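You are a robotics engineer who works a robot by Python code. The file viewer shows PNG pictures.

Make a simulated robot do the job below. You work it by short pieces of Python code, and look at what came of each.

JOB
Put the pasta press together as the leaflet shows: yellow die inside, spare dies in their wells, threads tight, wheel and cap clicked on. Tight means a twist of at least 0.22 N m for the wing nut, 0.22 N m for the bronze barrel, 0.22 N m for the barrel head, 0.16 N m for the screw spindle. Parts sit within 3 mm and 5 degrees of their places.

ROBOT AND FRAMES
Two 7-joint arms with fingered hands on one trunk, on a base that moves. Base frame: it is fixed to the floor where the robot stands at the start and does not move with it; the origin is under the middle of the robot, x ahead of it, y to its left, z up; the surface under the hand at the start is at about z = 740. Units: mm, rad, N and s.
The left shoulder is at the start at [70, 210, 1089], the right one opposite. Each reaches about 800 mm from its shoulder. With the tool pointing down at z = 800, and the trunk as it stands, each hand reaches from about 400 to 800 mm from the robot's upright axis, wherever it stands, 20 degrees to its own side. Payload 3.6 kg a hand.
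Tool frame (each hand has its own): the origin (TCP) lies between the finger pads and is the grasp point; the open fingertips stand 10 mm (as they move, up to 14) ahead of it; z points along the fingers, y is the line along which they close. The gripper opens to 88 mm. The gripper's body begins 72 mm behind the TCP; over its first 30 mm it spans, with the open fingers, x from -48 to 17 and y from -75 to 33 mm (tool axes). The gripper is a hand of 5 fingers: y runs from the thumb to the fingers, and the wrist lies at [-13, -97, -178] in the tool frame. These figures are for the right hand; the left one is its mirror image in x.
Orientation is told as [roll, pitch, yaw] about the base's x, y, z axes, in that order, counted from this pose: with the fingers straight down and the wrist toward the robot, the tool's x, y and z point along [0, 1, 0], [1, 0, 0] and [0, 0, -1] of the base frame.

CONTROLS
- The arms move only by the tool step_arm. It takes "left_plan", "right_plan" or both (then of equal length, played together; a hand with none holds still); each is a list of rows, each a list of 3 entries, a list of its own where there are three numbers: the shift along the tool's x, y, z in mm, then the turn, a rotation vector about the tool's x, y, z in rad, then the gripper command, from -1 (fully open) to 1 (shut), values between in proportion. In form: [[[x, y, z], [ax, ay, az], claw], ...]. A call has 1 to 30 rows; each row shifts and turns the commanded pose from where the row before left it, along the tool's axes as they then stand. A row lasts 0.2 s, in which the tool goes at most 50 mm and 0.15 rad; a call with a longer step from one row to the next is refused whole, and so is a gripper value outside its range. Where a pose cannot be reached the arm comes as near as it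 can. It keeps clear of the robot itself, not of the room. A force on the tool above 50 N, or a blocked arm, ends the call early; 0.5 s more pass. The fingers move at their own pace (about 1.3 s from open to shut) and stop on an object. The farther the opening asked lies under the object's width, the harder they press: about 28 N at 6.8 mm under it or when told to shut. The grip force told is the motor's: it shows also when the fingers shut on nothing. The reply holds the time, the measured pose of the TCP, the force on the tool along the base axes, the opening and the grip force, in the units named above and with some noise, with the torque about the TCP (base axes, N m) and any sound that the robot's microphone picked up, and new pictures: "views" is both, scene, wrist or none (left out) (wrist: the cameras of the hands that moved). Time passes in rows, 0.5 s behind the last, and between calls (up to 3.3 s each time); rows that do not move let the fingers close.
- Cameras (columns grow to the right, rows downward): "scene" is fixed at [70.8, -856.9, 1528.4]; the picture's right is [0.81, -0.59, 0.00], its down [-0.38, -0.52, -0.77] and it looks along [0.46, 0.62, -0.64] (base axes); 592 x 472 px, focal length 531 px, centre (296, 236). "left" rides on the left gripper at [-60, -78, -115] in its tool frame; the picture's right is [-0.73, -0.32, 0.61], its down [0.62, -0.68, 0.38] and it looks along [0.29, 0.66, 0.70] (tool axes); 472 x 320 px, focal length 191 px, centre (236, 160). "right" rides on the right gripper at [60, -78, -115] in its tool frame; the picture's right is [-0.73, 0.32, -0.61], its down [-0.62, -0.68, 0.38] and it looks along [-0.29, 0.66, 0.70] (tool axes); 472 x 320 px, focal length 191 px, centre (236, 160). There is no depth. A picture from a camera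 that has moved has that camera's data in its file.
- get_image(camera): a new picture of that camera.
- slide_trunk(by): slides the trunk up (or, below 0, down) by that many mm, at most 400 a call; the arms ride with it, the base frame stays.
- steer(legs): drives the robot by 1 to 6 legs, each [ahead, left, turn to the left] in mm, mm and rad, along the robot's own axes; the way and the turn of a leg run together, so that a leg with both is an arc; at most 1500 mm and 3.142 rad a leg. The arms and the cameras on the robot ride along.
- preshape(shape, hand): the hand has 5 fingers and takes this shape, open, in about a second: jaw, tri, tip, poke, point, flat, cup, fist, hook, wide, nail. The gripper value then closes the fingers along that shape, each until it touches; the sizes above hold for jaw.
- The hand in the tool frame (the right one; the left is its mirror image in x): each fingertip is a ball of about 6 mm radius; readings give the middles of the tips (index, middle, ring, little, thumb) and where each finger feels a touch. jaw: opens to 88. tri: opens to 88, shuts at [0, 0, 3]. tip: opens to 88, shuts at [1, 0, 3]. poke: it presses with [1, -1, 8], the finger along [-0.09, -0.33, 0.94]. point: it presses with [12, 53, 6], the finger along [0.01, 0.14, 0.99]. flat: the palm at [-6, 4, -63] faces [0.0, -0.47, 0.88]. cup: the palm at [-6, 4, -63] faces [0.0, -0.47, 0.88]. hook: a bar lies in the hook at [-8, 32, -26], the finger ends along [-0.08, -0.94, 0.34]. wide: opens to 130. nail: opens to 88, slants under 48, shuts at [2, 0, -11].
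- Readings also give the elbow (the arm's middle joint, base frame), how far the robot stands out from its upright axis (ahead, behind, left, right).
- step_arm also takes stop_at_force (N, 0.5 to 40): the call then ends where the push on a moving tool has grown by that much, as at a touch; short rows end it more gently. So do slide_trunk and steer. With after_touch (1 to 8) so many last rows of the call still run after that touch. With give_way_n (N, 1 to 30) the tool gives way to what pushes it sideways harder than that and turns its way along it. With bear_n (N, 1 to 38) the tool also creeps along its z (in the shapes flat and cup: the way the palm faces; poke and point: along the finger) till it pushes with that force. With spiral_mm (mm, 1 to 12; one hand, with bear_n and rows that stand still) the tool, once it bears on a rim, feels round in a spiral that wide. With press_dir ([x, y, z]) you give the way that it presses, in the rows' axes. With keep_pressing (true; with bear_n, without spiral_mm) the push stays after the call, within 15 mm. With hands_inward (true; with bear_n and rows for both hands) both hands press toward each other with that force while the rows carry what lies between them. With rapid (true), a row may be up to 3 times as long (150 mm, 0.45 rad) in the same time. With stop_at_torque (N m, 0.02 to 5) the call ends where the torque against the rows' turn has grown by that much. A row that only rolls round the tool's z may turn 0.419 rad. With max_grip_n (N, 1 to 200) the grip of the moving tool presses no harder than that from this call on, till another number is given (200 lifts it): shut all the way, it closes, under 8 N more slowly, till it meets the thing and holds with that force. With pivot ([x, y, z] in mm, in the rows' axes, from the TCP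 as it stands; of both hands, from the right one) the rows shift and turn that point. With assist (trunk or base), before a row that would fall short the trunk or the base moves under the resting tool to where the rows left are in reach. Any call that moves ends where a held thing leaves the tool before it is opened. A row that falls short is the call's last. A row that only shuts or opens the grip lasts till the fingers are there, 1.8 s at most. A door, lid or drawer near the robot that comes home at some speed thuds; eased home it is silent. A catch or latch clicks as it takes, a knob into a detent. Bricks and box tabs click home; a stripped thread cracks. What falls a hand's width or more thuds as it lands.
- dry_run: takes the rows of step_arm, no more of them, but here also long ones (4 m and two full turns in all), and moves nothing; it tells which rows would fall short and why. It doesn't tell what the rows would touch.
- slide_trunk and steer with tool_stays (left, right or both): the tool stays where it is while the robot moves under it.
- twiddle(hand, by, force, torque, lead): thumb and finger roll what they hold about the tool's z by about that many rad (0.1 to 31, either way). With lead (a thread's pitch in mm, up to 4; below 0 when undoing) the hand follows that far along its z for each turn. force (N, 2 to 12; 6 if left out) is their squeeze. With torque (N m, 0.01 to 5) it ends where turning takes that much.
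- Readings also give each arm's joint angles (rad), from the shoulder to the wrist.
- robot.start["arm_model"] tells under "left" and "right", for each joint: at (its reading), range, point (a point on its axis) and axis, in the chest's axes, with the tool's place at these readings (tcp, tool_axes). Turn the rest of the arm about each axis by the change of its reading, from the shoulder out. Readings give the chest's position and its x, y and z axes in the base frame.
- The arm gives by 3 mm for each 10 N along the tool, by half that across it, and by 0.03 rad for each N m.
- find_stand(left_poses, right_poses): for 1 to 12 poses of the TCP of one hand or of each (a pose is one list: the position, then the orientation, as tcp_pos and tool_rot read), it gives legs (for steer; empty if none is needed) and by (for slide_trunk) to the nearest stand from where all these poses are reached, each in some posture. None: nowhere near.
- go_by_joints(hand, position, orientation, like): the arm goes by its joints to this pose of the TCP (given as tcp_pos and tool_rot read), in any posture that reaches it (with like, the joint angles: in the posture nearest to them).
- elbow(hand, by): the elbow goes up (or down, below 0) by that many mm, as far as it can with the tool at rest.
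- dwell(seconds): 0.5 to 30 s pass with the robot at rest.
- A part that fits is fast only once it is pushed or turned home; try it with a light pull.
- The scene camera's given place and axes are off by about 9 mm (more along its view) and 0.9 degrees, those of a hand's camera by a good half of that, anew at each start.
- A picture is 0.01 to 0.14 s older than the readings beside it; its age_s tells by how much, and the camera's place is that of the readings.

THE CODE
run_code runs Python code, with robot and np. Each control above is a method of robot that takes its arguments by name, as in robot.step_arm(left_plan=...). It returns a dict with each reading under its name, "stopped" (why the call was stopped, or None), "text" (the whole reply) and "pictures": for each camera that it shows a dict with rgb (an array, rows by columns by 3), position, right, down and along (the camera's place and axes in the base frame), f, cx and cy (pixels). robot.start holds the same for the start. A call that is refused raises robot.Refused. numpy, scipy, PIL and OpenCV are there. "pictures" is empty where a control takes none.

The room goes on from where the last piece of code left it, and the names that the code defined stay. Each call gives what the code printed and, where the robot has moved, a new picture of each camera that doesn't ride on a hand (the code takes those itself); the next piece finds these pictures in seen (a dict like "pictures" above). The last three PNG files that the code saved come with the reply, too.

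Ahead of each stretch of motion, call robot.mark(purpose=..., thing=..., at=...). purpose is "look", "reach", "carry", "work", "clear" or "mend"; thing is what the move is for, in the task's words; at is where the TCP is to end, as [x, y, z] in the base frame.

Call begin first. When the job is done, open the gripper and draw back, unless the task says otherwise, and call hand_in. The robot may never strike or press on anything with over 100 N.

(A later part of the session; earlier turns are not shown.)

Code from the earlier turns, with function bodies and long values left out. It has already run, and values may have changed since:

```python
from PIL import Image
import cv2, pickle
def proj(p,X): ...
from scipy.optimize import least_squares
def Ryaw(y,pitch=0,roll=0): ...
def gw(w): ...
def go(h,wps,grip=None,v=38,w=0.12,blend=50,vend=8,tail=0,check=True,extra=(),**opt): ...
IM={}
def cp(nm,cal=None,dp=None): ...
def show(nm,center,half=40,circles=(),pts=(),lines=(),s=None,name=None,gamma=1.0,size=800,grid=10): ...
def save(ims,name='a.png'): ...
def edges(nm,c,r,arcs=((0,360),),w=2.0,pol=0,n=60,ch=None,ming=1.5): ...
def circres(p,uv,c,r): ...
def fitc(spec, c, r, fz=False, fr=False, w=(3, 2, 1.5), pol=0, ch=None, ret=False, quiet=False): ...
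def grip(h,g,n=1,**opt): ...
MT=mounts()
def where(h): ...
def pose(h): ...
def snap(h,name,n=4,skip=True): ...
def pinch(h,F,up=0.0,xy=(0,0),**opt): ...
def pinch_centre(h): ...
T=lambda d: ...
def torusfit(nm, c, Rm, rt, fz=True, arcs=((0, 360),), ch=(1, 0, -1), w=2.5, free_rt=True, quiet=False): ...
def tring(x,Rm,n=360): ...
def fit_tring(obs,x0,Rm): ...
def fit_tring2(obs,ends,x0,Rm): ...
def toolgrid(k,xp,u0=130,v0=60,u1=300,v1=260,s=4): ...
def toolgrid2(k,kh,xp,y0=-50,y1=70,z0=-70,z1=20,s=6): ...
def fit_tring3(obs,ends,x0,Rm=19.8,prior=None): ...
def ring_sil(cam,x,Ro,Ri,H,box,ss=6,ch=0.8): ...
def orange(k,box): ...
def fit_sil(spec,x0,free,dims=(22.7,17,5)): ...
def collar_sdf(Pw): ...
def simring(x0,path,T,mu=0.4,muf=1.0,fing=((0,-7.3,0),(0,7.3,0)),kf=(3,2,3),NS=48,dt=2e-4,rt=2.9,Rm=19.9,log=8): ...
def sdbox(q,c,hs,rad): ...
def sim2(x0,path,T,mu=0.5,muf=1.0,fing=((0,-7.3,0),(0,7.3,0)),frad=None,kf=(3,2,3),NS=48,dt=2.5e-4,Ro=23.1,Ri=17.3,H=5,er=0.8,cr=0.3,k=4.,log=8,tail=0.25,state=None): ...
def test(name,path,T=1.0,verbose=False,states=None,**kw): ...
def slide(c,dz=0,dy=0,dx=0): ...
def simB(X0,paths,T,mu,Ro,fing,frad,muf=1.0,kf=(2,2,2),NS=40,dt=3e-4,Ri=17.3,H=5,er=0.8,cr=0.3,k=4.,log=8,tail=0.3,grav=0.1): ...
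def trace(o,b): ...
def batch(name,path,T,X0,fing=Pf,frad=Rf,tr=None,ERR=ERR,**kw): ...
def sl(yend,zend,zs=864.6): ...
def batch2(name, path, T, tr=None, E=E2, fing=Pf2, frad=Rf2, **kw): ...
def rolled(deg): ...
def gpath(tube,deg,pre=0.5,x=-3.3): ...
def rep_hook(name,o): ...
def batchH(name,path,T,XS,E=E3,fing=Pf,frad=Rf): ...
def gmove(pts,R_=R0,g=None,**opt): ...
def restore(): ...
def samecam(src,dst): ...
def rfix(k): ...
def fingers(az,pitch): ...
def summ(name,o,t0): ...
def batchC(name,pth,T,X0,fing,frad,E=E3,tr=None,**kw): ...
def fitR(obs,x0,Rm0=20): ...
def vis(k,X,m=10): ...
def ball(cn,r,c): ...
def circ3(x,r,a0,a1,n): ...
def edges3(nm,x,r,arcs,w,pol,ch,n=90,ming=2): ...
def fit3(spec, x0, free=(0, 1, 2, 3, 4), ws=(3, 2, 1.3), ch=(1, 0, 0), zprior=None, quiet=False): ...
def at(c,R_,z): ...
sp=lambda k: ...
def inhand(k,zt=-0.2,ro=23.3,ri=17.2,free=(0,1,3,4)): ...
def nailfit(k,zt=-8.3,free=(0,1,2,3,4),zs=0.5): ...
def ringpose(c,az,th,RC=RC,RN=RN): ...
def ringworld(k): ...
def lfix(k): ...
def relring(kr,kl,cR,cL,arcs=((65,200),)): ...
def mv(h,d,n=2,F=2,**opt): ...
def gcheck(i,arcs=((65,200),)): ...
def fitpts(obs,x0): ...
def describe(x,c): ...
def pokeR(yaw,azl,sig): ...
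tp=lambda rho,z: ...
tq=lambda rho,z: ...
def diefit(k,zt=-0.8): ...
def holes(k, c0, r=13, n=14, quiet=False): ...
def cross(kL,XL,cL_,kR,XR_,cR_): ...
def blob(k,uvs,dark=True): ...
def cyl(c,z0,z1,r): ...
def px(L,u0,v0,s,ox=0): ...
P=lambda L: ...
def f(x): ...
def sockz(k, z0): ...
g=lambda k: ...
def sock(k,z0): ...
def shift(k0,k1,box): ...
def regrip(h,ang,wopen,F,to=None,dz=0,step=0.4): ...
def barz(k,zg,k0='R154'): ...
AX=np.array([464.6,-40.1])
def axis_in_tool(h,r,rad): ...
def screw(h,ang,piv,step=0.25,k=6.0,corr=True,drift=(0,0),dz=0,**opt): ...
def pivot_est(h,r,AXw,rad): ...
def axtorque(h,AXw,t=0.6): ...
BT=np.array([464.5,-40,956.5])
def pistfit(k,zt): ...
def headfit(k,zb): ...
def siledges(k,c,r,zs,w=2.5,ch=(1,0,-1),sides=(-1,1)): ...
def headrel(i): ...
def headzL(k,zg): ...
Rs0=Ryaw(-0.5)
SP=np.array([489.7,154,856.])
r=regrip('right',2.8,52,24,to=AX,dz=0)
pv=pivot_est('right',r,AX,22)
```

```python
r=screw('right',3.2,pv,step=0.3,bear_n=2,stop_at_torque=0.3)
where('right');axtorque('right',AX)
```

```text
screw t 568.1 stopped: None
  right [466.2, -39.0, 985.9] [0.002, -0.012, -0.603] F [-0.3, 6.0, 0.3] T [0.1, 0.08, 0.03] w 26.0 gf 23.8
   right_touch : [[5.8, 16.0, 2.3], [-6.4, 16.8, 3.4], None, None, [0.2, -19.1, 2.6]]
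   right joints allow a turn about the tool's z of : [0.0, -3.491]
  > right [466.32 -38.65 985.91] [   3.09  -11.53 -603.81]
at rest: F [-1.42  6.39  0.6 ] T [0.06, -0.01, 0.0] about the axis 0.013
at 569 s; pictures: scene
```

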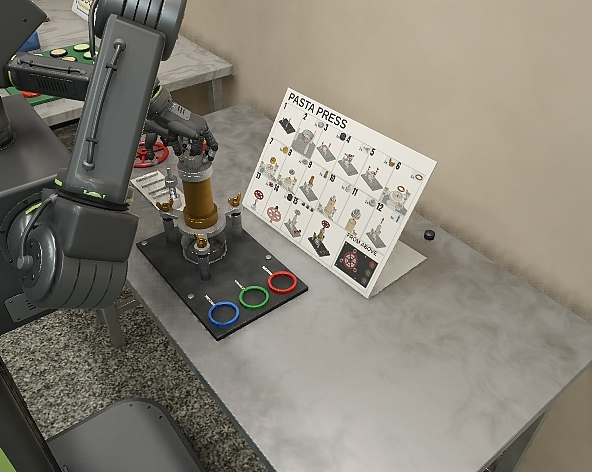

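```python
AX=np.array([464.9,-40.0])
def stroke(h,back,fwd,wopen,F,rad,dz=0,tq=0.3,step=0.3,bear=2):
    r=regrip(h,back,wopen,F,to=AX,dz=dz)
    pv=pivot_est(h,r,AX,rad)
    r=screw(h,fwd,pv,step=step,bear_n=bear,stop_at_torque=tq)
    where(h);return r
r=stroke('right',3.15,3.15,52,24,22,dz=-1.0)
```

```text
rows 11 t 574.4 stopped: None
  right [463.8, -41.1, 984.3] [0.0, 0.005, 2.544] F [-0.5, 0.1, 0.5] T [-0.01, 0.01, 0.03] w 29.0 gf 24.1
   right_fingertips : [[6.4, 21.1, 3.6], [-7.6, 21.0, 3.3], [-20.6, -5.6, -49.7], [-29.7, -7.1, -55.7], [1.2, -21.2, 1.5]]
   right_touch : [[6.8, 18.2, 3.0], [-5.6, 18.4, 3.9], None, None, [0.0, -17.9, 2.1]]
   right joints allow a turn about the tool's z of : [2.094, -0.349]
pivot by tips [-0.32  0.48] by world [-1.8   0.07]
screw t 577.2 stopped: None
  right [464.6, -37.9, 983.7] [0.003, -0.005, -0.606] F [0.4, -0.8, 1.3] T [0.0, 0.02, 0.02] w 24.8 gf 23.8
   right_touch : [[6.7, 15.8, 2.7], [-6.4, 18.4, 2.9], None, None, [-0.7, -18.3, 3.1]]
   right joints allow a turn about the tool's z of : [0.0, -3.491]
  > right [465.23 -37.97 983.35] [   2.46   -3.19 -606.48]
at 577 s; pictures: scene
```

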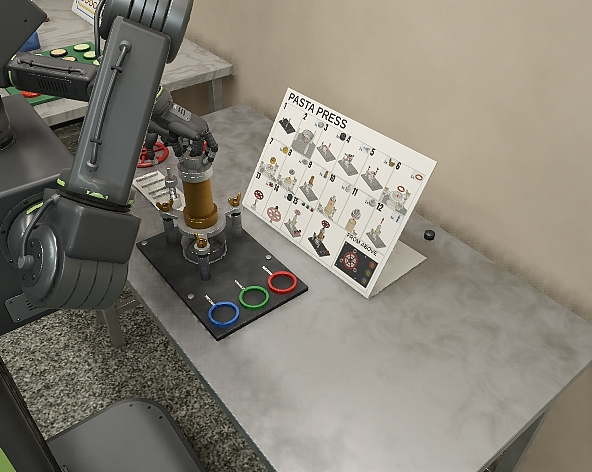

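```python
snap('right','R177');snap('left','L177')
```

```text
at 577 s; pictures: none, as the robot has not moved
```

```python
zb=951.4
ims=[show(k,[*AX,zb+5],half=70,circles=cyl(AX,zb,zb+20,32.8)+[([*AX,862.5],34.8),([*AX,838.8],49.86)],gamma=0.7,size=780) for k in['R177','L177']]
save(ims)
```

```text
at 577 s; pictures: a.png
```

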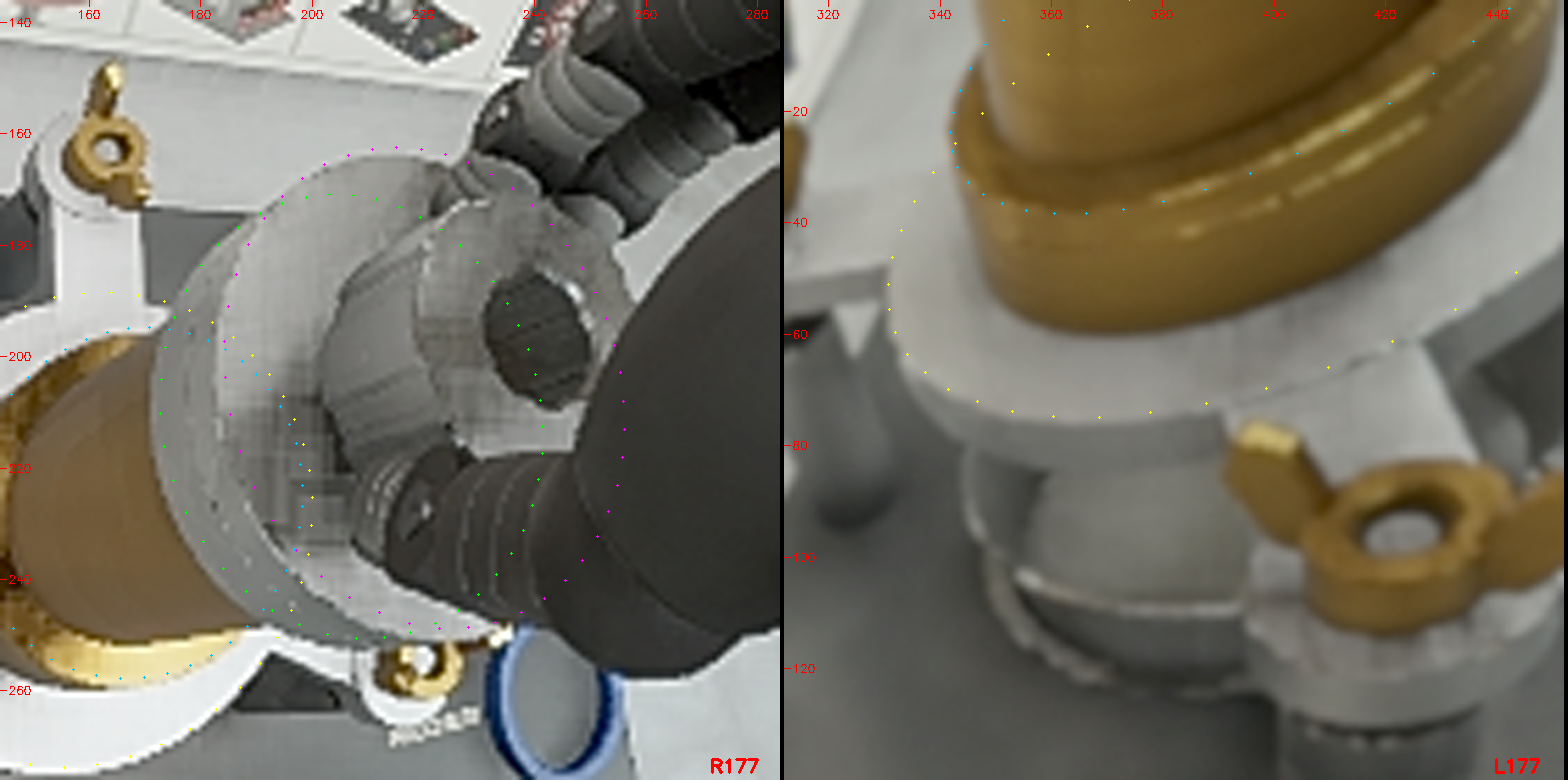

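```python
r=stroke('right',3.15,3.15,52,24,22,dz=-1.5)
if not r['stopped']:
    r=stroke('right',3.15,3.15,52,24,22,dz=-1.0)
```

```text
rows 11 t 582.5 stopped: None
  right [465.1, -39.3, 982.6] [0.0, 0.002, 2.546] F [-1.2, -0.3, -0.5] T [-0.02, 0.01, -0.03] w 25.5 gf 23.6
   right_fingertips : [[7.7, 20.0, 3.0], [-7.5, 19.5, 2.8], [-20.8, -6.0, -51.6], [-30.5, -6.8, -55.7], [0.9, -21.9, 2.7]]
   right_touch : [[7.1, 17.0, 2.1], [-8.4, 17.3, 2.8], None, None, [0.0, -18.8, 3.3]]
   right joints allow a turn about the tool's z of : [1.92, -0.349]
pivot by tips [ 0.56 -0.38] by world [-0.17  0.1 ]
screw t 585.3 stopped: None
  right [464.8, -38.5, 980.1] [-0.002, -0.001, -0.604] F [2.3, 1.1, 0.9] T [-0.01, 0.04, 0.06] w 25.6 gf 24.3
   right_touch : [[6.1, 17.3, 2.6], [-8.0, 16.7, 2.4], None, None, [0.1, -18.9, 2.9]]
   right joints allow a turn about the tool's z of : [0.0, -3.491]
  > right [464.95 -39.48 980.53] [  -1.81   -2.07 -604.97]
rows 11 t 590.6 stopped: None
  right [464.2, -39.6, 981.8] [0.0, 0.002, 2.544] F [-0.1, -0.7, -0.3] T [-0.03, -0.02, -0.04] w 26.0 gf 23.7
   right_fingertips : [[7.0, 19.8, 2.8], [-5.9, 19.8, 3.1], [-21.1, -4.9, -50.8], [-30.3, -7.1, -56.1], [-0.1, -22.0, 3.0]]
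   right_touch : [[5.7, 17.4, 3.2], [-6.8, 17.2, 2.9], None, None, [-0.6, -19.6, 2.5]]
   right joints allow a turn about the tool's z of : [1.92, -0.349]
pivot by tips [ 0.37 -0.6 ] by world [ 0.38 -0.74]
screw t 593.4 stopped: None
  right [464.4, -40.1, 980.8] [-0.003, -0.01, -0.608] F [-0.3, 1.3, 2.0] T [0.04, 0.07, 0.08] w 24.0 gf 23.9
   right_touch : [[8.1, 16.2, 2.5], [-7.5, 17.4, 3.1], None, None, [-1.3, -19.2, 1.8]]
   right joints allow a turn about the tool's z of : [0.0, -3.491]
  > right [464.97 -40.07 980.55] [  -2.93   -8.99 -608.21]
at 593 s; pictures: scene
```

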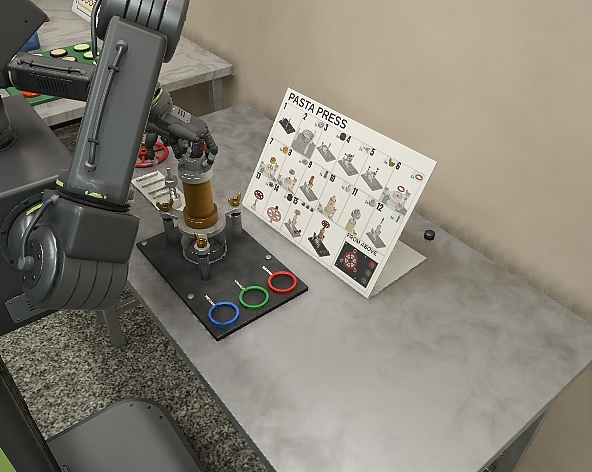

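```python
r=stroke('right',3.15,3.15,52,24,22,dz=-0.5,step=0.2)
if not r['stopped']:
    r=stroke('right',3.15,3.15,52,24,22,dz=-0.5,step=0.2)
axtorque('right',AX)
```

```text
rows 10 t 598.7 stopped: None
  right [463.4, -39.6, 979.1] [0.002, -0.001, 2.544] F [-1.9, 1.1, 0.3] T [0.03, 0.0, -0.04] w 24.8 gf 23.7
   right_fingertips : [[8.2, 19.8, 3.0], [-8.5, 19.9, 2.6], [-21.1, -6.6, -50.8], [-30.2, -5.9, -55.8], [-1.0, -22.2, 1.4]]
   right_touch : [[8.1, 16.3, 3.1], [-6.9, 17.3, 3.5], None, None, [-0.4, -18.4, 1.6]]
   right joints allow a turn about the tool's z of : [1.745, -0.349]
pivot by tips [-0.21 -0.35] by world [-0.44 -0.45]
screw t 602.6 stopped: None
  right [465.5, -40.1, 977.6] [-0.002, -0.009, -0.608] F [-4.5, -3.4, 2.3] T [0.01, 0.05, 0.11] w 24.2 gf 23.7
   right_touch : [[6.5, 15.5, 3.1], [-6.9, 14.7, 2.8], None, None, [1.1, -20.2, 1.7]]
   right joints allow a turn about the tool's z of : [0.0, -3.491]
  > right [465.7  -39.8  977.89] [  -2.26   -8.46 -607.94]
rows 11 t 607.9 stopped: None
  right [464.4, -39.2, 979.1] [0.003, 0.003, 2.548] F [-1.6, -0.2, 1.9] T [0.04, 0.05, -0.02] w 30.9 gf 24.3
   right_fingertips : [[8.1, 20.1, 4.3], [-6.8, 21.0, 3.2], [-20.7, -6.0, -46.9], [-30.7, -7.3, -53.4], [0.1, -22.7, 2.0]]
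   right_touch : [[6.9, 19.0, 5.6], [-7.1, 16.5, 2.3], None, None, [0.8, -18.3, 2.4]]
   right joints allow a turn about the tool's z of : [1.745, -0.349]
pivot by tips [-0.44 -0.42] by world [ 0.4  -0.47]
screw t 610.4 stopped: stopped in row 10 (right hand): the torque grew by the amount asked; the commanded pose is now the measured one
  right [463.6, -38.7, 977.7] [0.002, 0.002, 0.87] F [-2.9, 3.2, 0.3] T [0.01, 0.02, 0.39] w 23.4 gf 24.2
   right_touch : [[7.5, 16.0, 2.7], [-7.4, 16.8, 2.7], None, None, [-3.5, -17.9, 1.8]]
   right joints allow a turn about the tool's z of : [1.222, -1.92]
  > right [464.06 -39.25 976.73] [  2.22   2.31 871.15]
at rest: F [-1.08  1.4   0.05] T [0.08, -0.04, 0.43] about the axis 0.429
at 611 s; pictures: scene
```

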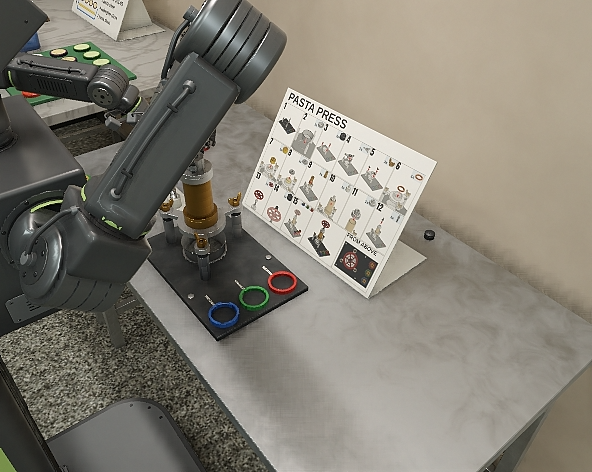

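```python
snap('right','R178');snap('left','L178');snap('scene','S178')
zb=946.3
ims=[show(k,[*AX,zb+15],half=70,circles=cyl(AX,zb,zb+20,32.8)+[([*AX,zb+41],8.5),([*AX,838.8],49.86)],gamma=0.7,size=780) for k in['R178']]
ims.append(show('L178',[489.7,154,815],half=70,circles=cyl([489.7,154],812,826,14.5)+[([489.7,154,856],6),([489.7,154,768],8)],gamma=0.7,size=780))
save(ims)
import os;print(sorted(os.listdir('.'))[:200]); print(list(IM.keys()))
```

```text
['.link', '.mark', '.new', '.shown', 'L103.png', 'R103.png', 'S103.png', 'a.png', 'b.png', 'c.png', 'g104.png', 'left.png', 'now.json', 'pics', 'printed.txt', 'right.png', 'scene.png']
['S0', 'L0', 'R0', 'L1', 'R1', 'S1', 'L2', 'S2', 'L3', 'L4', 'L5', 'R5', 'S5', 'L6', 'L7', 'L8', 'L9', 'L10', 'L11', 'S11', 'L12', 'L13', 'L14', 'L15', 'L16', 'L17', 'R17', 'S17', 'R18', 'R19', 'R20', 'L20', 'R19h', 'L14h', 'R21', 'L21', 'R22', 'R23', 'R24', 'L24', 'R25', 'R26', 'L26', 'R27', 'R28', 'R29', 'L29', 'R30', 'L30', 'R31', 'L31', 'R32', 'L32', 'R33', 'R34', 'R35', 'R36', 'L36', 'R37', 'L37', 'R38', 'L38', 'S38', 'R39', 'R40', 'L40', 'R41', 'R42', 'R43', 'R44', 'R45', 'R46', 'R47', 'R48', 'R49', 'R50', 'R51', 'L52', 'R52', 'L53', 'L54', 'R54', 'L55', 'R55', 'L56', 'R56', 'R57', 'L57', 'R58', 'L58', 'R59', 'L59', 'R60', 'R61', 'L62', 'L63', 'R63', 'L64', 'L65', 'L66', 'R66', 'L67', 'R67', 'L68', 'L69', 'L70', 'L71', 'L72', 'L73', 'L74', 'L75', 'L76', 'S76', 'L77', 'L78', 'L79', 'L80', 'L81', 'L82', 'R82', 'L83', 'R83', 'L84', 'R84', 'S84', 'L85', 'R85', 'L86', 'R86', 'L87', 'R87', 'S87', 'L88', 'R88', 'S88', 'L89', 'R89', 'S89', 'L90', 'S90', 'L91', 'S91', 'L92', 'S92', 'L93', 'L94', 'R94', 'L95', 'R95', 'S95', 'L96', 'R96', 'S96', 'L97', 'R97', 'S97', 'L98', 'R98', 'S98', 'L99', 'R99', 'S99', 'L100', 'R100', 'S100', 'L101', 'R101',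 'S101', 'L102', 'R102', 'S102', 'L103', 'R103', 'S103', 'R104', 'L104', 'S104', 'R105', 'L105', 'R106', 'L106', 'R107', 'R108', 'R109', 'R110', 'R111', 'R112', 'R113', 'R114', 'R115', 'R116', 'R117', 'R118', 'L118', 'R119', 'L119', 'S119', 'R120', 'R121', 'R122', 'R123', 'R124', 'R125', 'R126', 'L126', 'R127', 'L127', 'R128', 'L128', 'R129', 'L129', 'R130', 'L130', 'R131', 'L131', 'R132', 'L132', 'L132s', 'R133', 'L133', 'L133s', 'R134', 'L134', 'R135', 'L135', 'R136', 'L136', 'L137', 'L138', 'L139', 'R139', 'R140', 'L140', 'R141', 'L141', 'R142', 'L143', 'R143', 'L144', 'L145', 'L146', 'R146', 'R147', 'R148', 'S148', 'L149', 'L150', 'L151', 'L152', 'R152', 'R153', 'L153', 'R154', 'R155', 'R156', 'R157', 'R158', 'R159', 'R160', 'R161', 'R162', 'L162', 'R163', 'R164', 'R165', 'L165', 'R166', 'L166', 'R167', 'L167', 'R168', 'L168', 'S168', 'R169', 'R170', 'R171', 'R172', 'L172', 'R173', 'L173', 'R174', 'L174', 'R175', 'L175', 'L176', 'R177', 'L177', 'R178', 'L178', 'S178']
at 611 s; pictures: a.png
```

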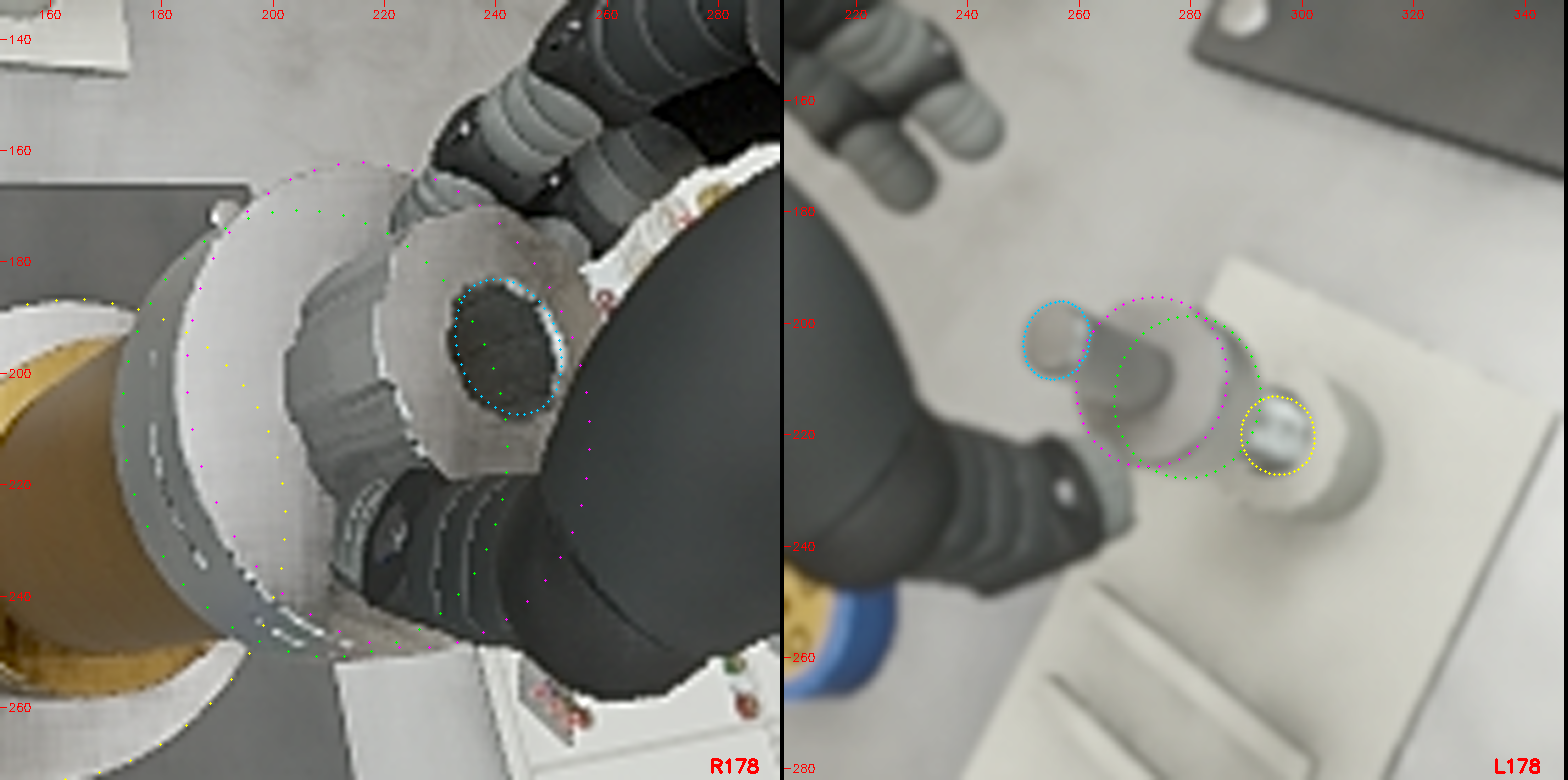

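```python
def leafpt(y,z):return np.array([712-0.07*(y+150)+0.58*(z-870),y,z])
best=[]
for k,p in IM.items():
    if k[0]!='R':continue
    try:
        vs=[vis(k,leafpt(y,z),3) for y in(40,-150,-330) for z in(770,850)]
        if all(v[0] for v in vs):best.append((np.mean([v[1] for v in vs]),k))
    except Exception as e:pass
best.sort();print(best[:40])
def rect(k,y0=80,y1=-360,z0=1010,z1=735,s=3.5):
    p=cp(k);ys=np.arange(y0,y1,-1/s);zs=np.arange(z0,z1,-1/s/1.15)
    Y,Z=np.meshgrid(ys,zs);X=712-0.07*(Y+150)+0.58*(Z-870);uv=proj(p,np.stack([X,Y,Z],-1).reshape(-1,3)).reshape(*Y.shape,2).astype(np.float32)
    return cv2.remap(p['rgb'].astype(np.uint8),uv[...,0]-.5,uv[...,1]-.5,cv2.INTER_CUBIC)
ims=[rect(k,s=0.85) for _,k in best[:16]]
for im,(_,k) in zip(ims,best):cv2.putText(im,k,(5,20),0,0.7,(255,0,0),2)
Image.fromarray(np.vstack([np.hstack(ims[i:i+4]) for i in range(0,16,4)])).save('a.png')
```

```text
[(np.float64(318.1288600836486), 'R36'), (np.float64(329.32159559410246), 'R136'), (np.float64(329.32159559410246), 'R139'), (np.float64(329.32159559410246), 'R140'), (np.float64(329.32159559410246), 'R141'), (np.float64(329.32159559410246), 'R142'), (np.float64(329.32159559410246), 'R143'), (np.float64(329.32159559410246), 'R146'), (np.float64(329.32159559410246), 'R147'), (np.float64(329.32159559410246), 'R148'), (np.float64(329.32159559410246), 'R152'), (np.float64(329.32159559410246), 'R153'), (np.float64(329.32159559410246), 'R154'), (np.float64(329.32159559410246), 'R155'), (np.float64(329.32159559410246), 'R156'), (np.float64(329.32159559410246), 'R157'), (np.float64(329.32159559410246), 'R158'), (np.float64(329.32159559410246), 'R159'), (np.float64(329.32159559410246), 'R160'), (np.float64(329.32159559410246), 'R161'), (np.float64(350.76525942696384), 'R132'),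 (np.float64(368.82098569096615), 'R0'), (np.float64(384.4941518067526), 'R164'), (np.float64(388.7807315596892), 'R162'), (np.float64(404.5971413924961), 'R177'), (np.float64(430.383389367355), 'R175'), (np.float64(441.73400456899464), 'R59'), (np.float64(441.77014353726946), 'R100'), (np.float64(441.77014353726946), 'R101'), (np.float64(441.77014353726946), 'R102'), (np.float64(441.77014353726946), 'R103'), (np.float64(441.77014353726946), 'R104'), (np.float64(441.77014353726946), 'R66'), (np.float64(441.77014353726946), 'R67'), (np.float64(441.77014353726946), 'R82'), (np.float64(441.77014353726946), 'R83'), (np.float64(441.77014353726946), 'R84'), (np.float64(441.77014353726946), 'R85'), (np.float64(441.77014353726946), 'R86'), (np.float64(441.77014353726946), 'R87')]
at 611 s; pictures: a.png
```

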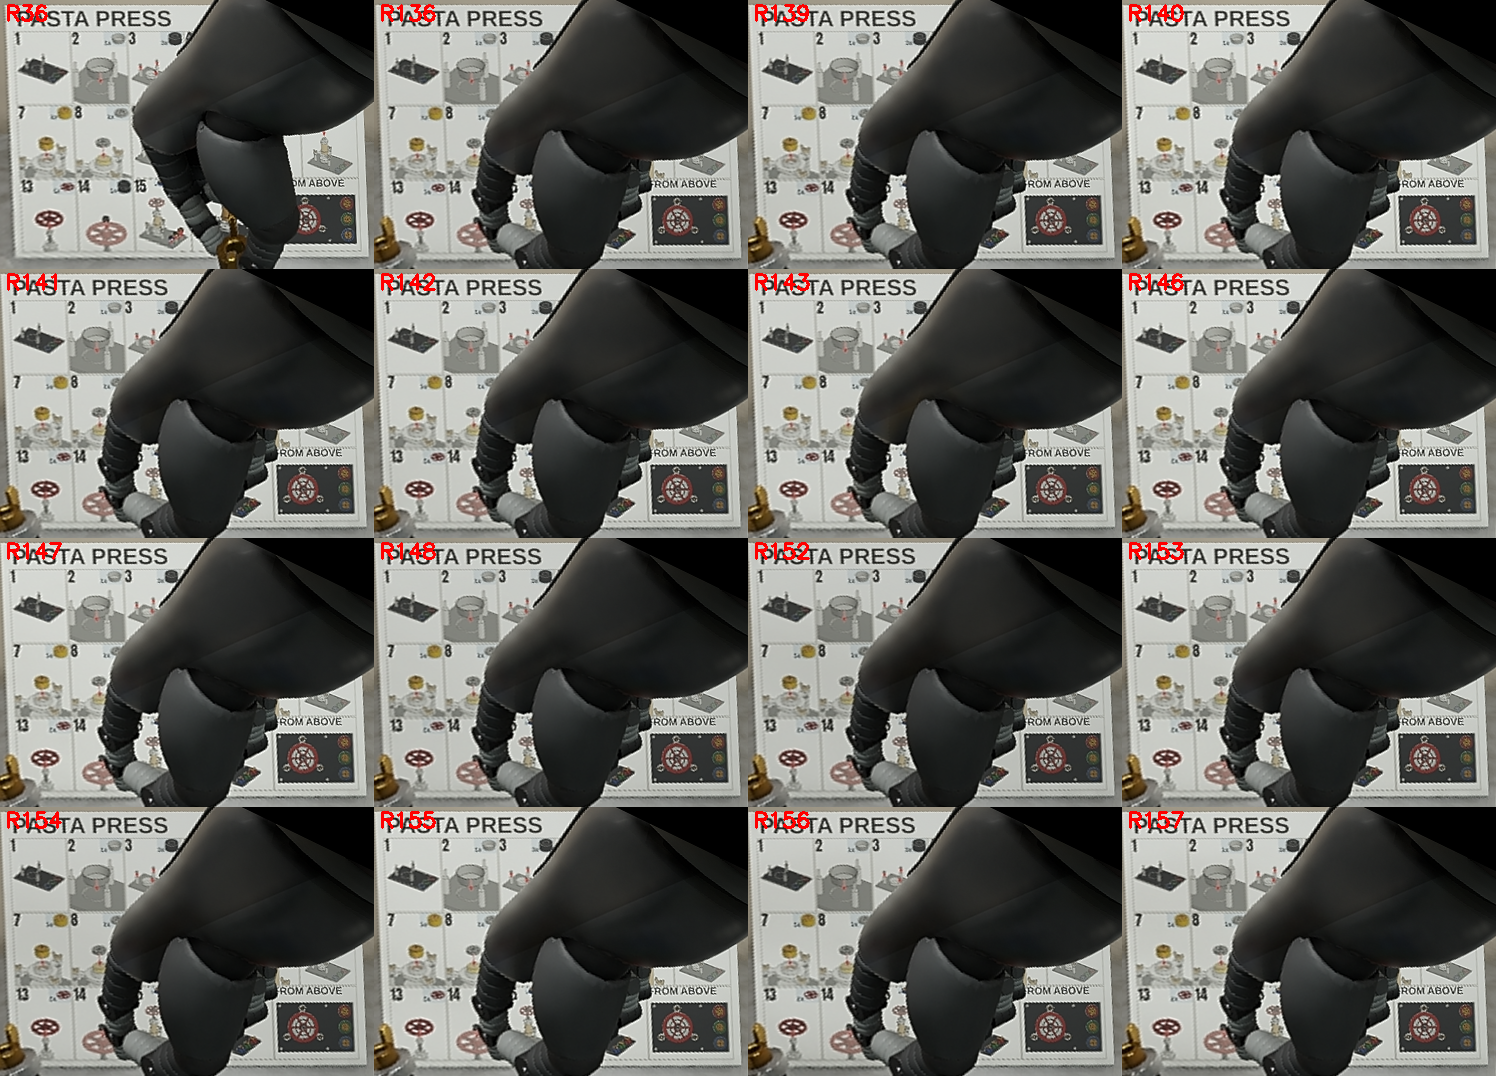

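```python
def bestviews(y,z,n=8):
    out=[];seenp=[]
    for k,p in IM.items():
        if k[0] not in 'RL':continue
        try:v=vis(k,leafpt(y,z),15)
        except:continue
        if v[0] and not any(np.linalg.norm(p['position']-q)<5 for q in seenp):
            out.append((round(float(v[1])),k));seenp.append(p['position'])
    out.sort();return out[:n]
rowsI=[]
for (y,z) in[(-305,850),(20,775),(-45,775),(-120,775)]:
    b=bestviews(y,z,7);print(b)
    ims=[rect(k,y+40,y-40,z+45,z-40,s=2.7) for _,k in b]
    for im,(_,k) in zip(ims,b):cv2.putText(im,k,(5,20),0,0.6,(255,0,0),2)
    rowsI.append(np.hstack(ims))
Image.fromarray(np.vstack(rowsI)).save('a.png')
```

```text
[(208, 'R105'), (211, 'R106'), (220, 'R111'), (222, 'R17'), (237, 'R114'), (247, 'R35'), (247, 'R36')]
[(154, 'R40'), (174, 'L53'), (207, 'L52'), (225, 'R38'), (242, 'R37'), (247, 'R106'), (251, 'R108')]
[(201, 'R40'), (213, 'L52'), (214, 'L9'), (217, 'L7'), (233, 'R108'), (234, 'R121'), (240, 'R107')]
[(192, 'R111'), (203, 'R121'), (209, 'R114'), (210, 'R120'), (211, 'R108'), (218, 'R107'), (218, 'R21')]
at 611 s; pictures: a.png
```

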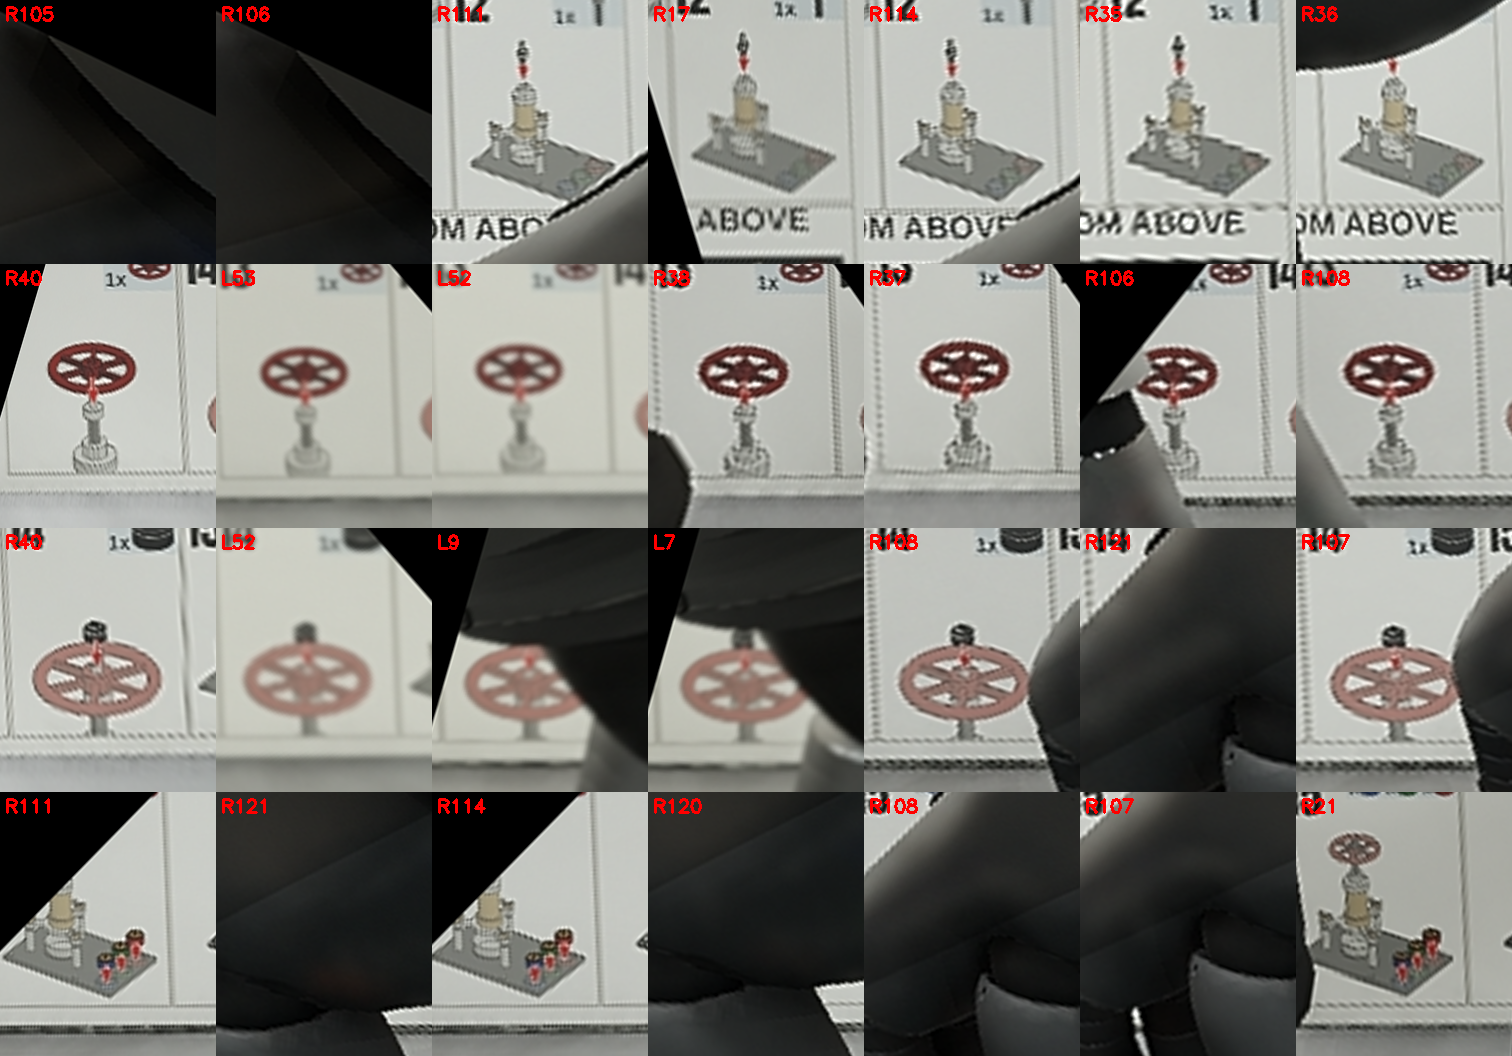

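```python
def campose(h,p,R):
    t,Rc=MT[h];Rw=R@Rc
    return dict(position=np.array(p)+R@t,right=Rw[:,0],down=Rw[:,1],along=Rw[:,2],f=IM['R178']['f'],cx=236,cy=160)
c=campose('right',[480,-230,1010],Ryaw(1.0))
for z in(946,986,1060,1100):print(z,proj(c,np.array([*AX,z])))
c=campose('right',[480,-230,1010],Ryaw(1.3))
for z in(946,986,1060,1100):print(z,proj(c,np.array([*AX,z])))
c=campose('right',[500,-230,1040],Ryaw(1.3))
for z in(946,986,1060,1100):print(z,proj(c,np.array([*AX,z])))
```

```text
946 [180.96  69.94]
986 [194.36  46.48]
1060 [230.08 -16.04]
1100 [259.44 -67.44]
946 [216.57  88.16]
986 [232.08  69.5 ]
1060 [271.47  22.11]
1100 [301.91 -14.51]
946 [195.99  92.91]
986 [208.76  75.53]
1060 [240.74  32.01]
1100 [265.01  -1.02]
at 611 s; pictures: none, as the robot has not moved
```

```python
robot.mark(purpose="clear",thing="barrel head",at=[490,-235,1050])
grip('right',gw(58))
p,R=pose('right')
r=go('right',[([464.9,-40.5,1012],Ryaw(0.87)),([490,-235,1050],Ryaw(1.35))],blend=[14])
snap('right','R179');snap('left','L179');where('right');where('left')
zb=945
save([show('R179',[*AX,975],half=50,circles=cyl(AX,zb,zb+20,32.8)+[([*AX,zb+41],8.5),([*AX,838.8],49.86)],gamma=0.8,size=780),show('R179',[*AX,860],half=60,circles=[([*AX,838.8],49.86),([*AX,862.5],34.8)],gamma=0.8,size=780)])
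```

```text
rows 1 t 612.9 stopped: None
  right [463.2, -40.0, 977.0] [-0.001, 0.004, 0.869] F [-0.4, -1.0, 0.6] T [0.01, 0.02, 0.0] w 58.4 gf 0.1
   right_mean force : [-0.14, 0.74, 1.07]
   right joints allow a turn about the tool's z of : [1.222, -1.92]
rows 10 t 615.5 stopped: None
  right [488.9, -234.3, 1048.9] [0.002, -0.002, 1.343] F [-0.1, 0.5, 0.2] T [-0.03, 0.01, -0.01] w 58.4 gf 0.1
   right joints allow a turn about the tool's z of : [2.967, -1.047]
  > right [ 489.21 -234.71 1049.11] [   1.46   -1.29 1344.12]
  > left [490.15 151.6  875.93] [   1.06   -0.74 -499.69]
at 616 s; pictures: scene, a.png
```

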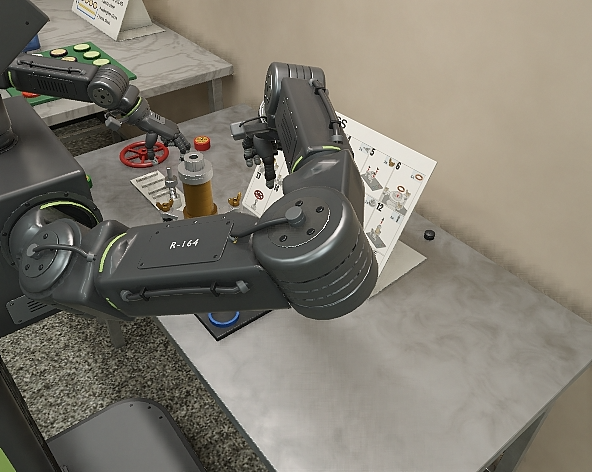

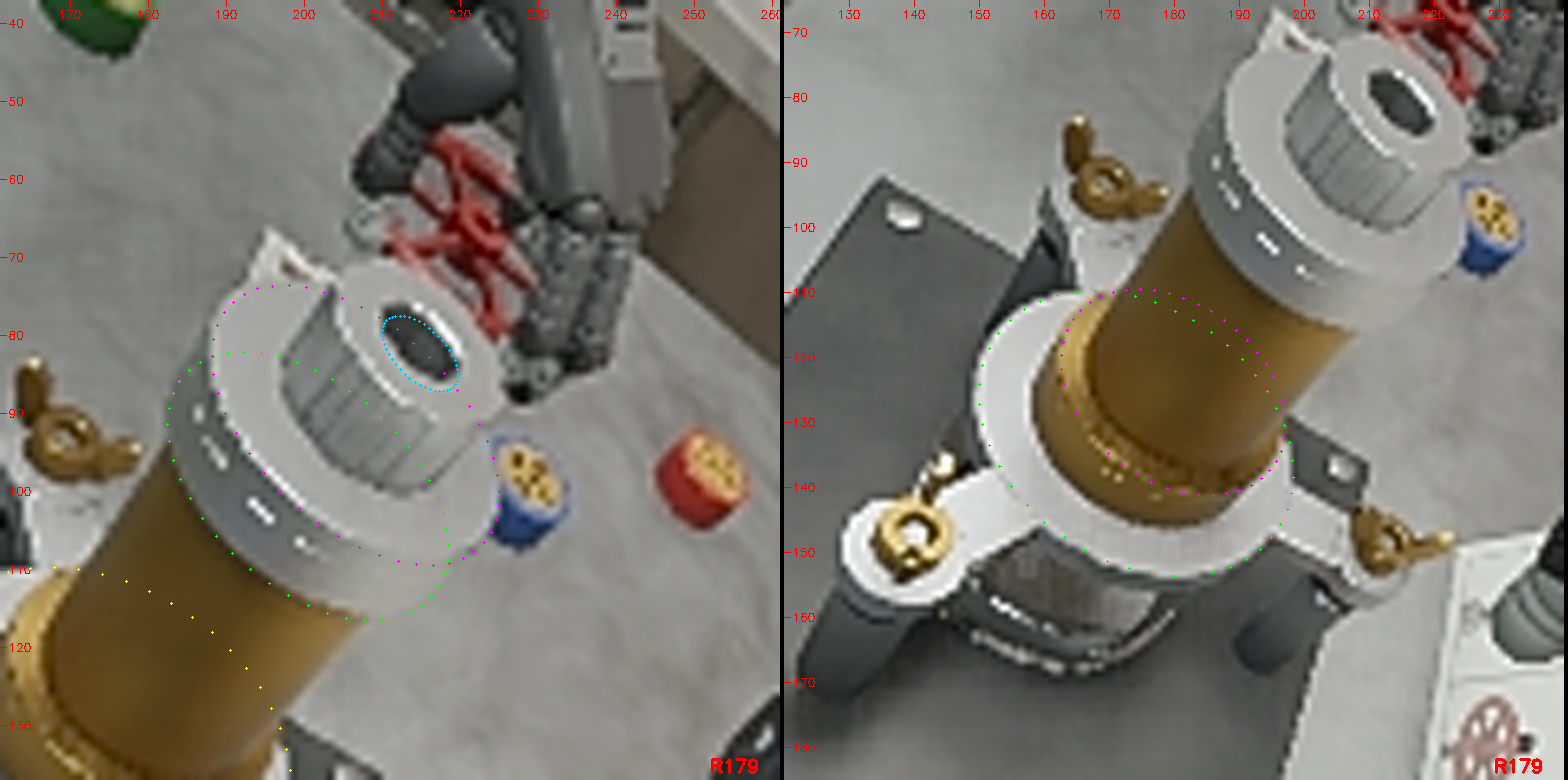

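```python
SP=np.array([489.7,154.0])
robot.mark(purpose="reach",thing="screw spindle",at=[490.3,153.7,823])
r=go('left',[([490.3,153.7,823],Ryaw(-0.5))],v=20,vend=5,extra=('fingertips',))
snap('left','L180');snap('right','R180');where('left')
save([show('L180',[*SP,815],half=50,circles=cyl(SP,812,826,14.5)+[([*SP,856],6),([*SP,768],8)],pts=[pose('left')[0]],gamma=0.7,size=780),show('R180',[*SP,815],half=25,circles=cyl(SP,812,826,14.5)+[([*SP,856],6),([*SP,768],8)],gamma=0.8,size=780)])
```

```text
rows 4 t 617.0 stopped: None
  left [489.6, 154.2, 822.7] [0.002, -0.001, -0.498] F [0.6, 0.1, 0.0] T [-0.02, -0.02, 0.02] w 45.1 gf 0.2
   left_fingertips : [[-7.1, 28.8, 3.6], [7.1, 29.0, 2.5], [20.8, -6.1, -46.1], [31.3, -5.2, -52.1], [0.0, -29.5, 1.6]]
   left joints allow a turn about the tool's z of : [2.443, -1.222]
  > left [490.08 153.71 822.58] [   0.7    -0.41 -499.63]
at 617 s; pictures: scene, a.png
```

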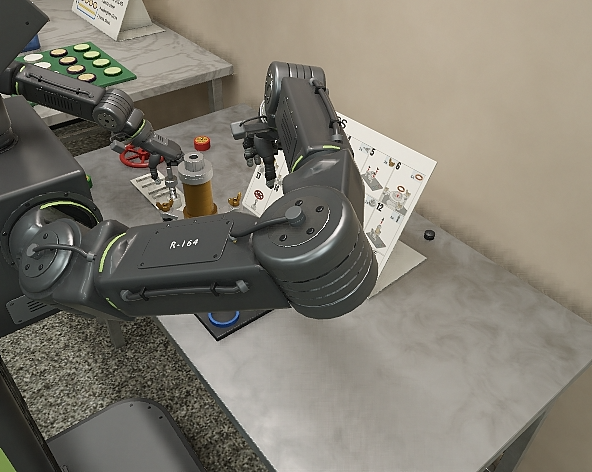

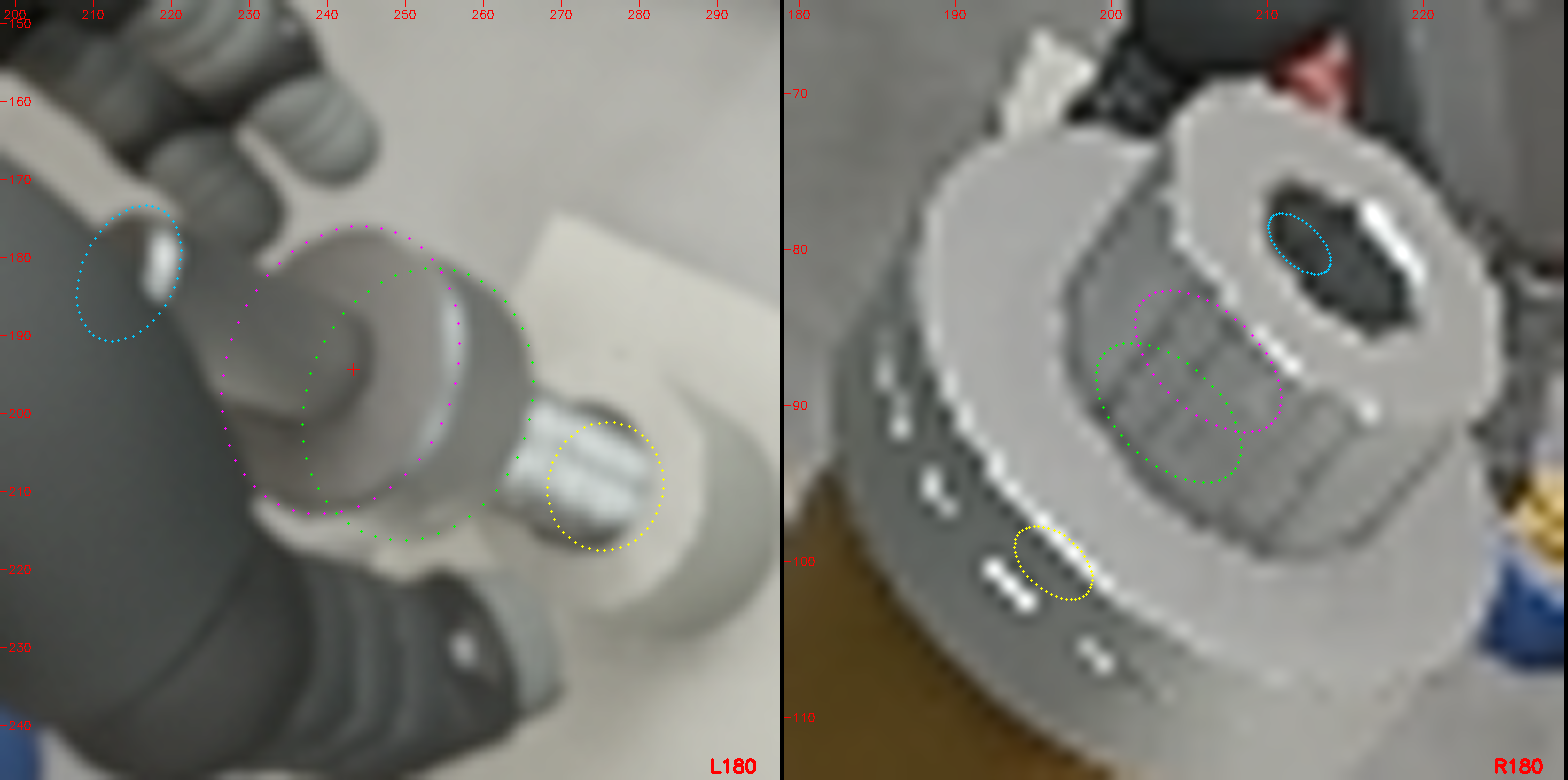

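```python
r=pinch('left',18)
print(axis_in_tool('left',r,18))
snap('left','L181')
save([show('L181',[*SP,815],half=50,circles=cyl(SP,812,826,14.5)+[([*SP,856],6),([*SP,768],8)],pts=[pose('left')[0]],gamma=0.7,size=780)])
```

```text
rows 1 t 619.5 stopped: None
  left [490.0, 154.4, 822.9] [0.002, -0.001, -0.5] F [0.3, -0.2, 0.9] T [0.0, -0.01, 0.01] w 20.1 gf 18.0
   left_mean force : [-0.03, -0.03, 0.17]
   left_fingertips : [[-7.0, 15.5, 3.5], [7.2, 16.6, 3.4], [20.5, -5.0, -54.0], [30.8, -5.3, -59.3], [-0.2, -17.3, 2.7]]
   left_touch : [[-6.3, 13.0, 2.0], [6.6, 13.9, 3.0], None, None, [-1.4, -14.5, 2.0]]
   left joints allow a turn about the tool's z of : [2.443, -1.222]
[ 1.05  0.13 17.47]
at 619 s; pictures: scene, a.png
```

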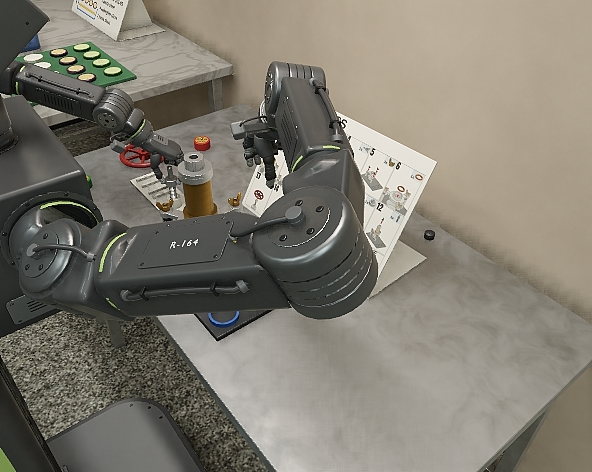

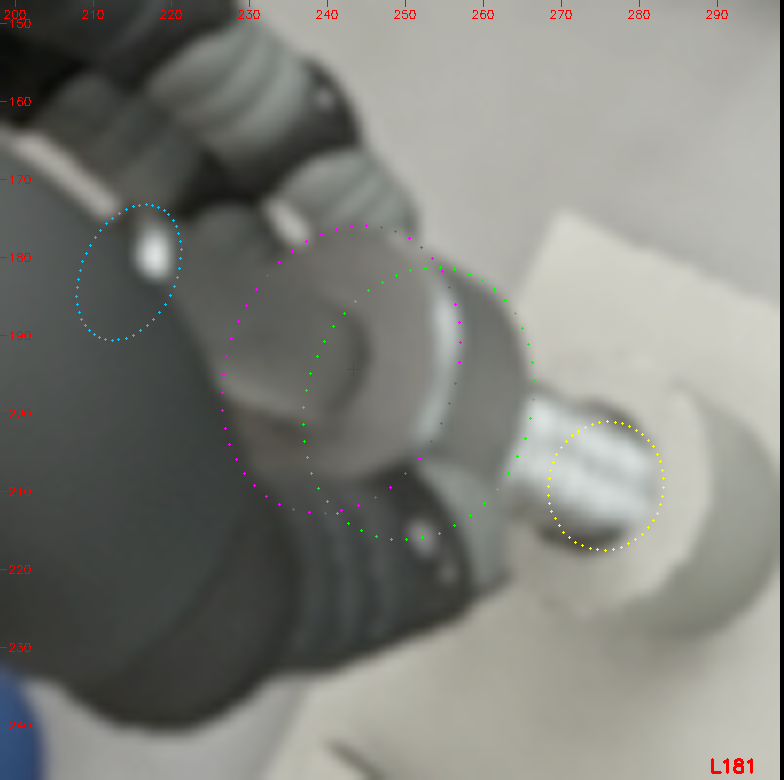

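```python
robot.mark(purpose="carry",thing="screw spindle",at=[464.9,-40.0,1072])
r=mv('left',[[0,0,4]]*2+[[0,0,5]]*7,F=6)
snap('left','L182');p,R=where('left')
S=p+R@np.array([0.3,-0.6,0]);dz=p[2]-822.6
save([show('L182',[*S[:2],815+dz],half=50,circles=cyl(S,812+dz,826+dz,14.5)+[([*S[:2],856+dz],6),([*S[:2],746+dz],8),([*SP,768],8)],gamma=0.7,size=780)])
```

```text
rows 9 t 621.7 stopped: None
  left [489.8, 154.3, 865.0] [0.002, -0.001, -0.498] F [-0.5, 0.2, -2.1] T [-0.01, -0.01, -0.01] w 20.4 gf 19.0
   left_touch : [[-5.3, 13.7, 3.3], [5.7, 13.3, 3.1], None, None, [1.2, -14.8, 1.5]]
   left joints allow a turn about the tool's z of : [2.094, -0.873]
  > left [489.88 154.46 865.51] [   1.49   -1.12 -499.46]
at 622 s; pictures: scene, a.png
```

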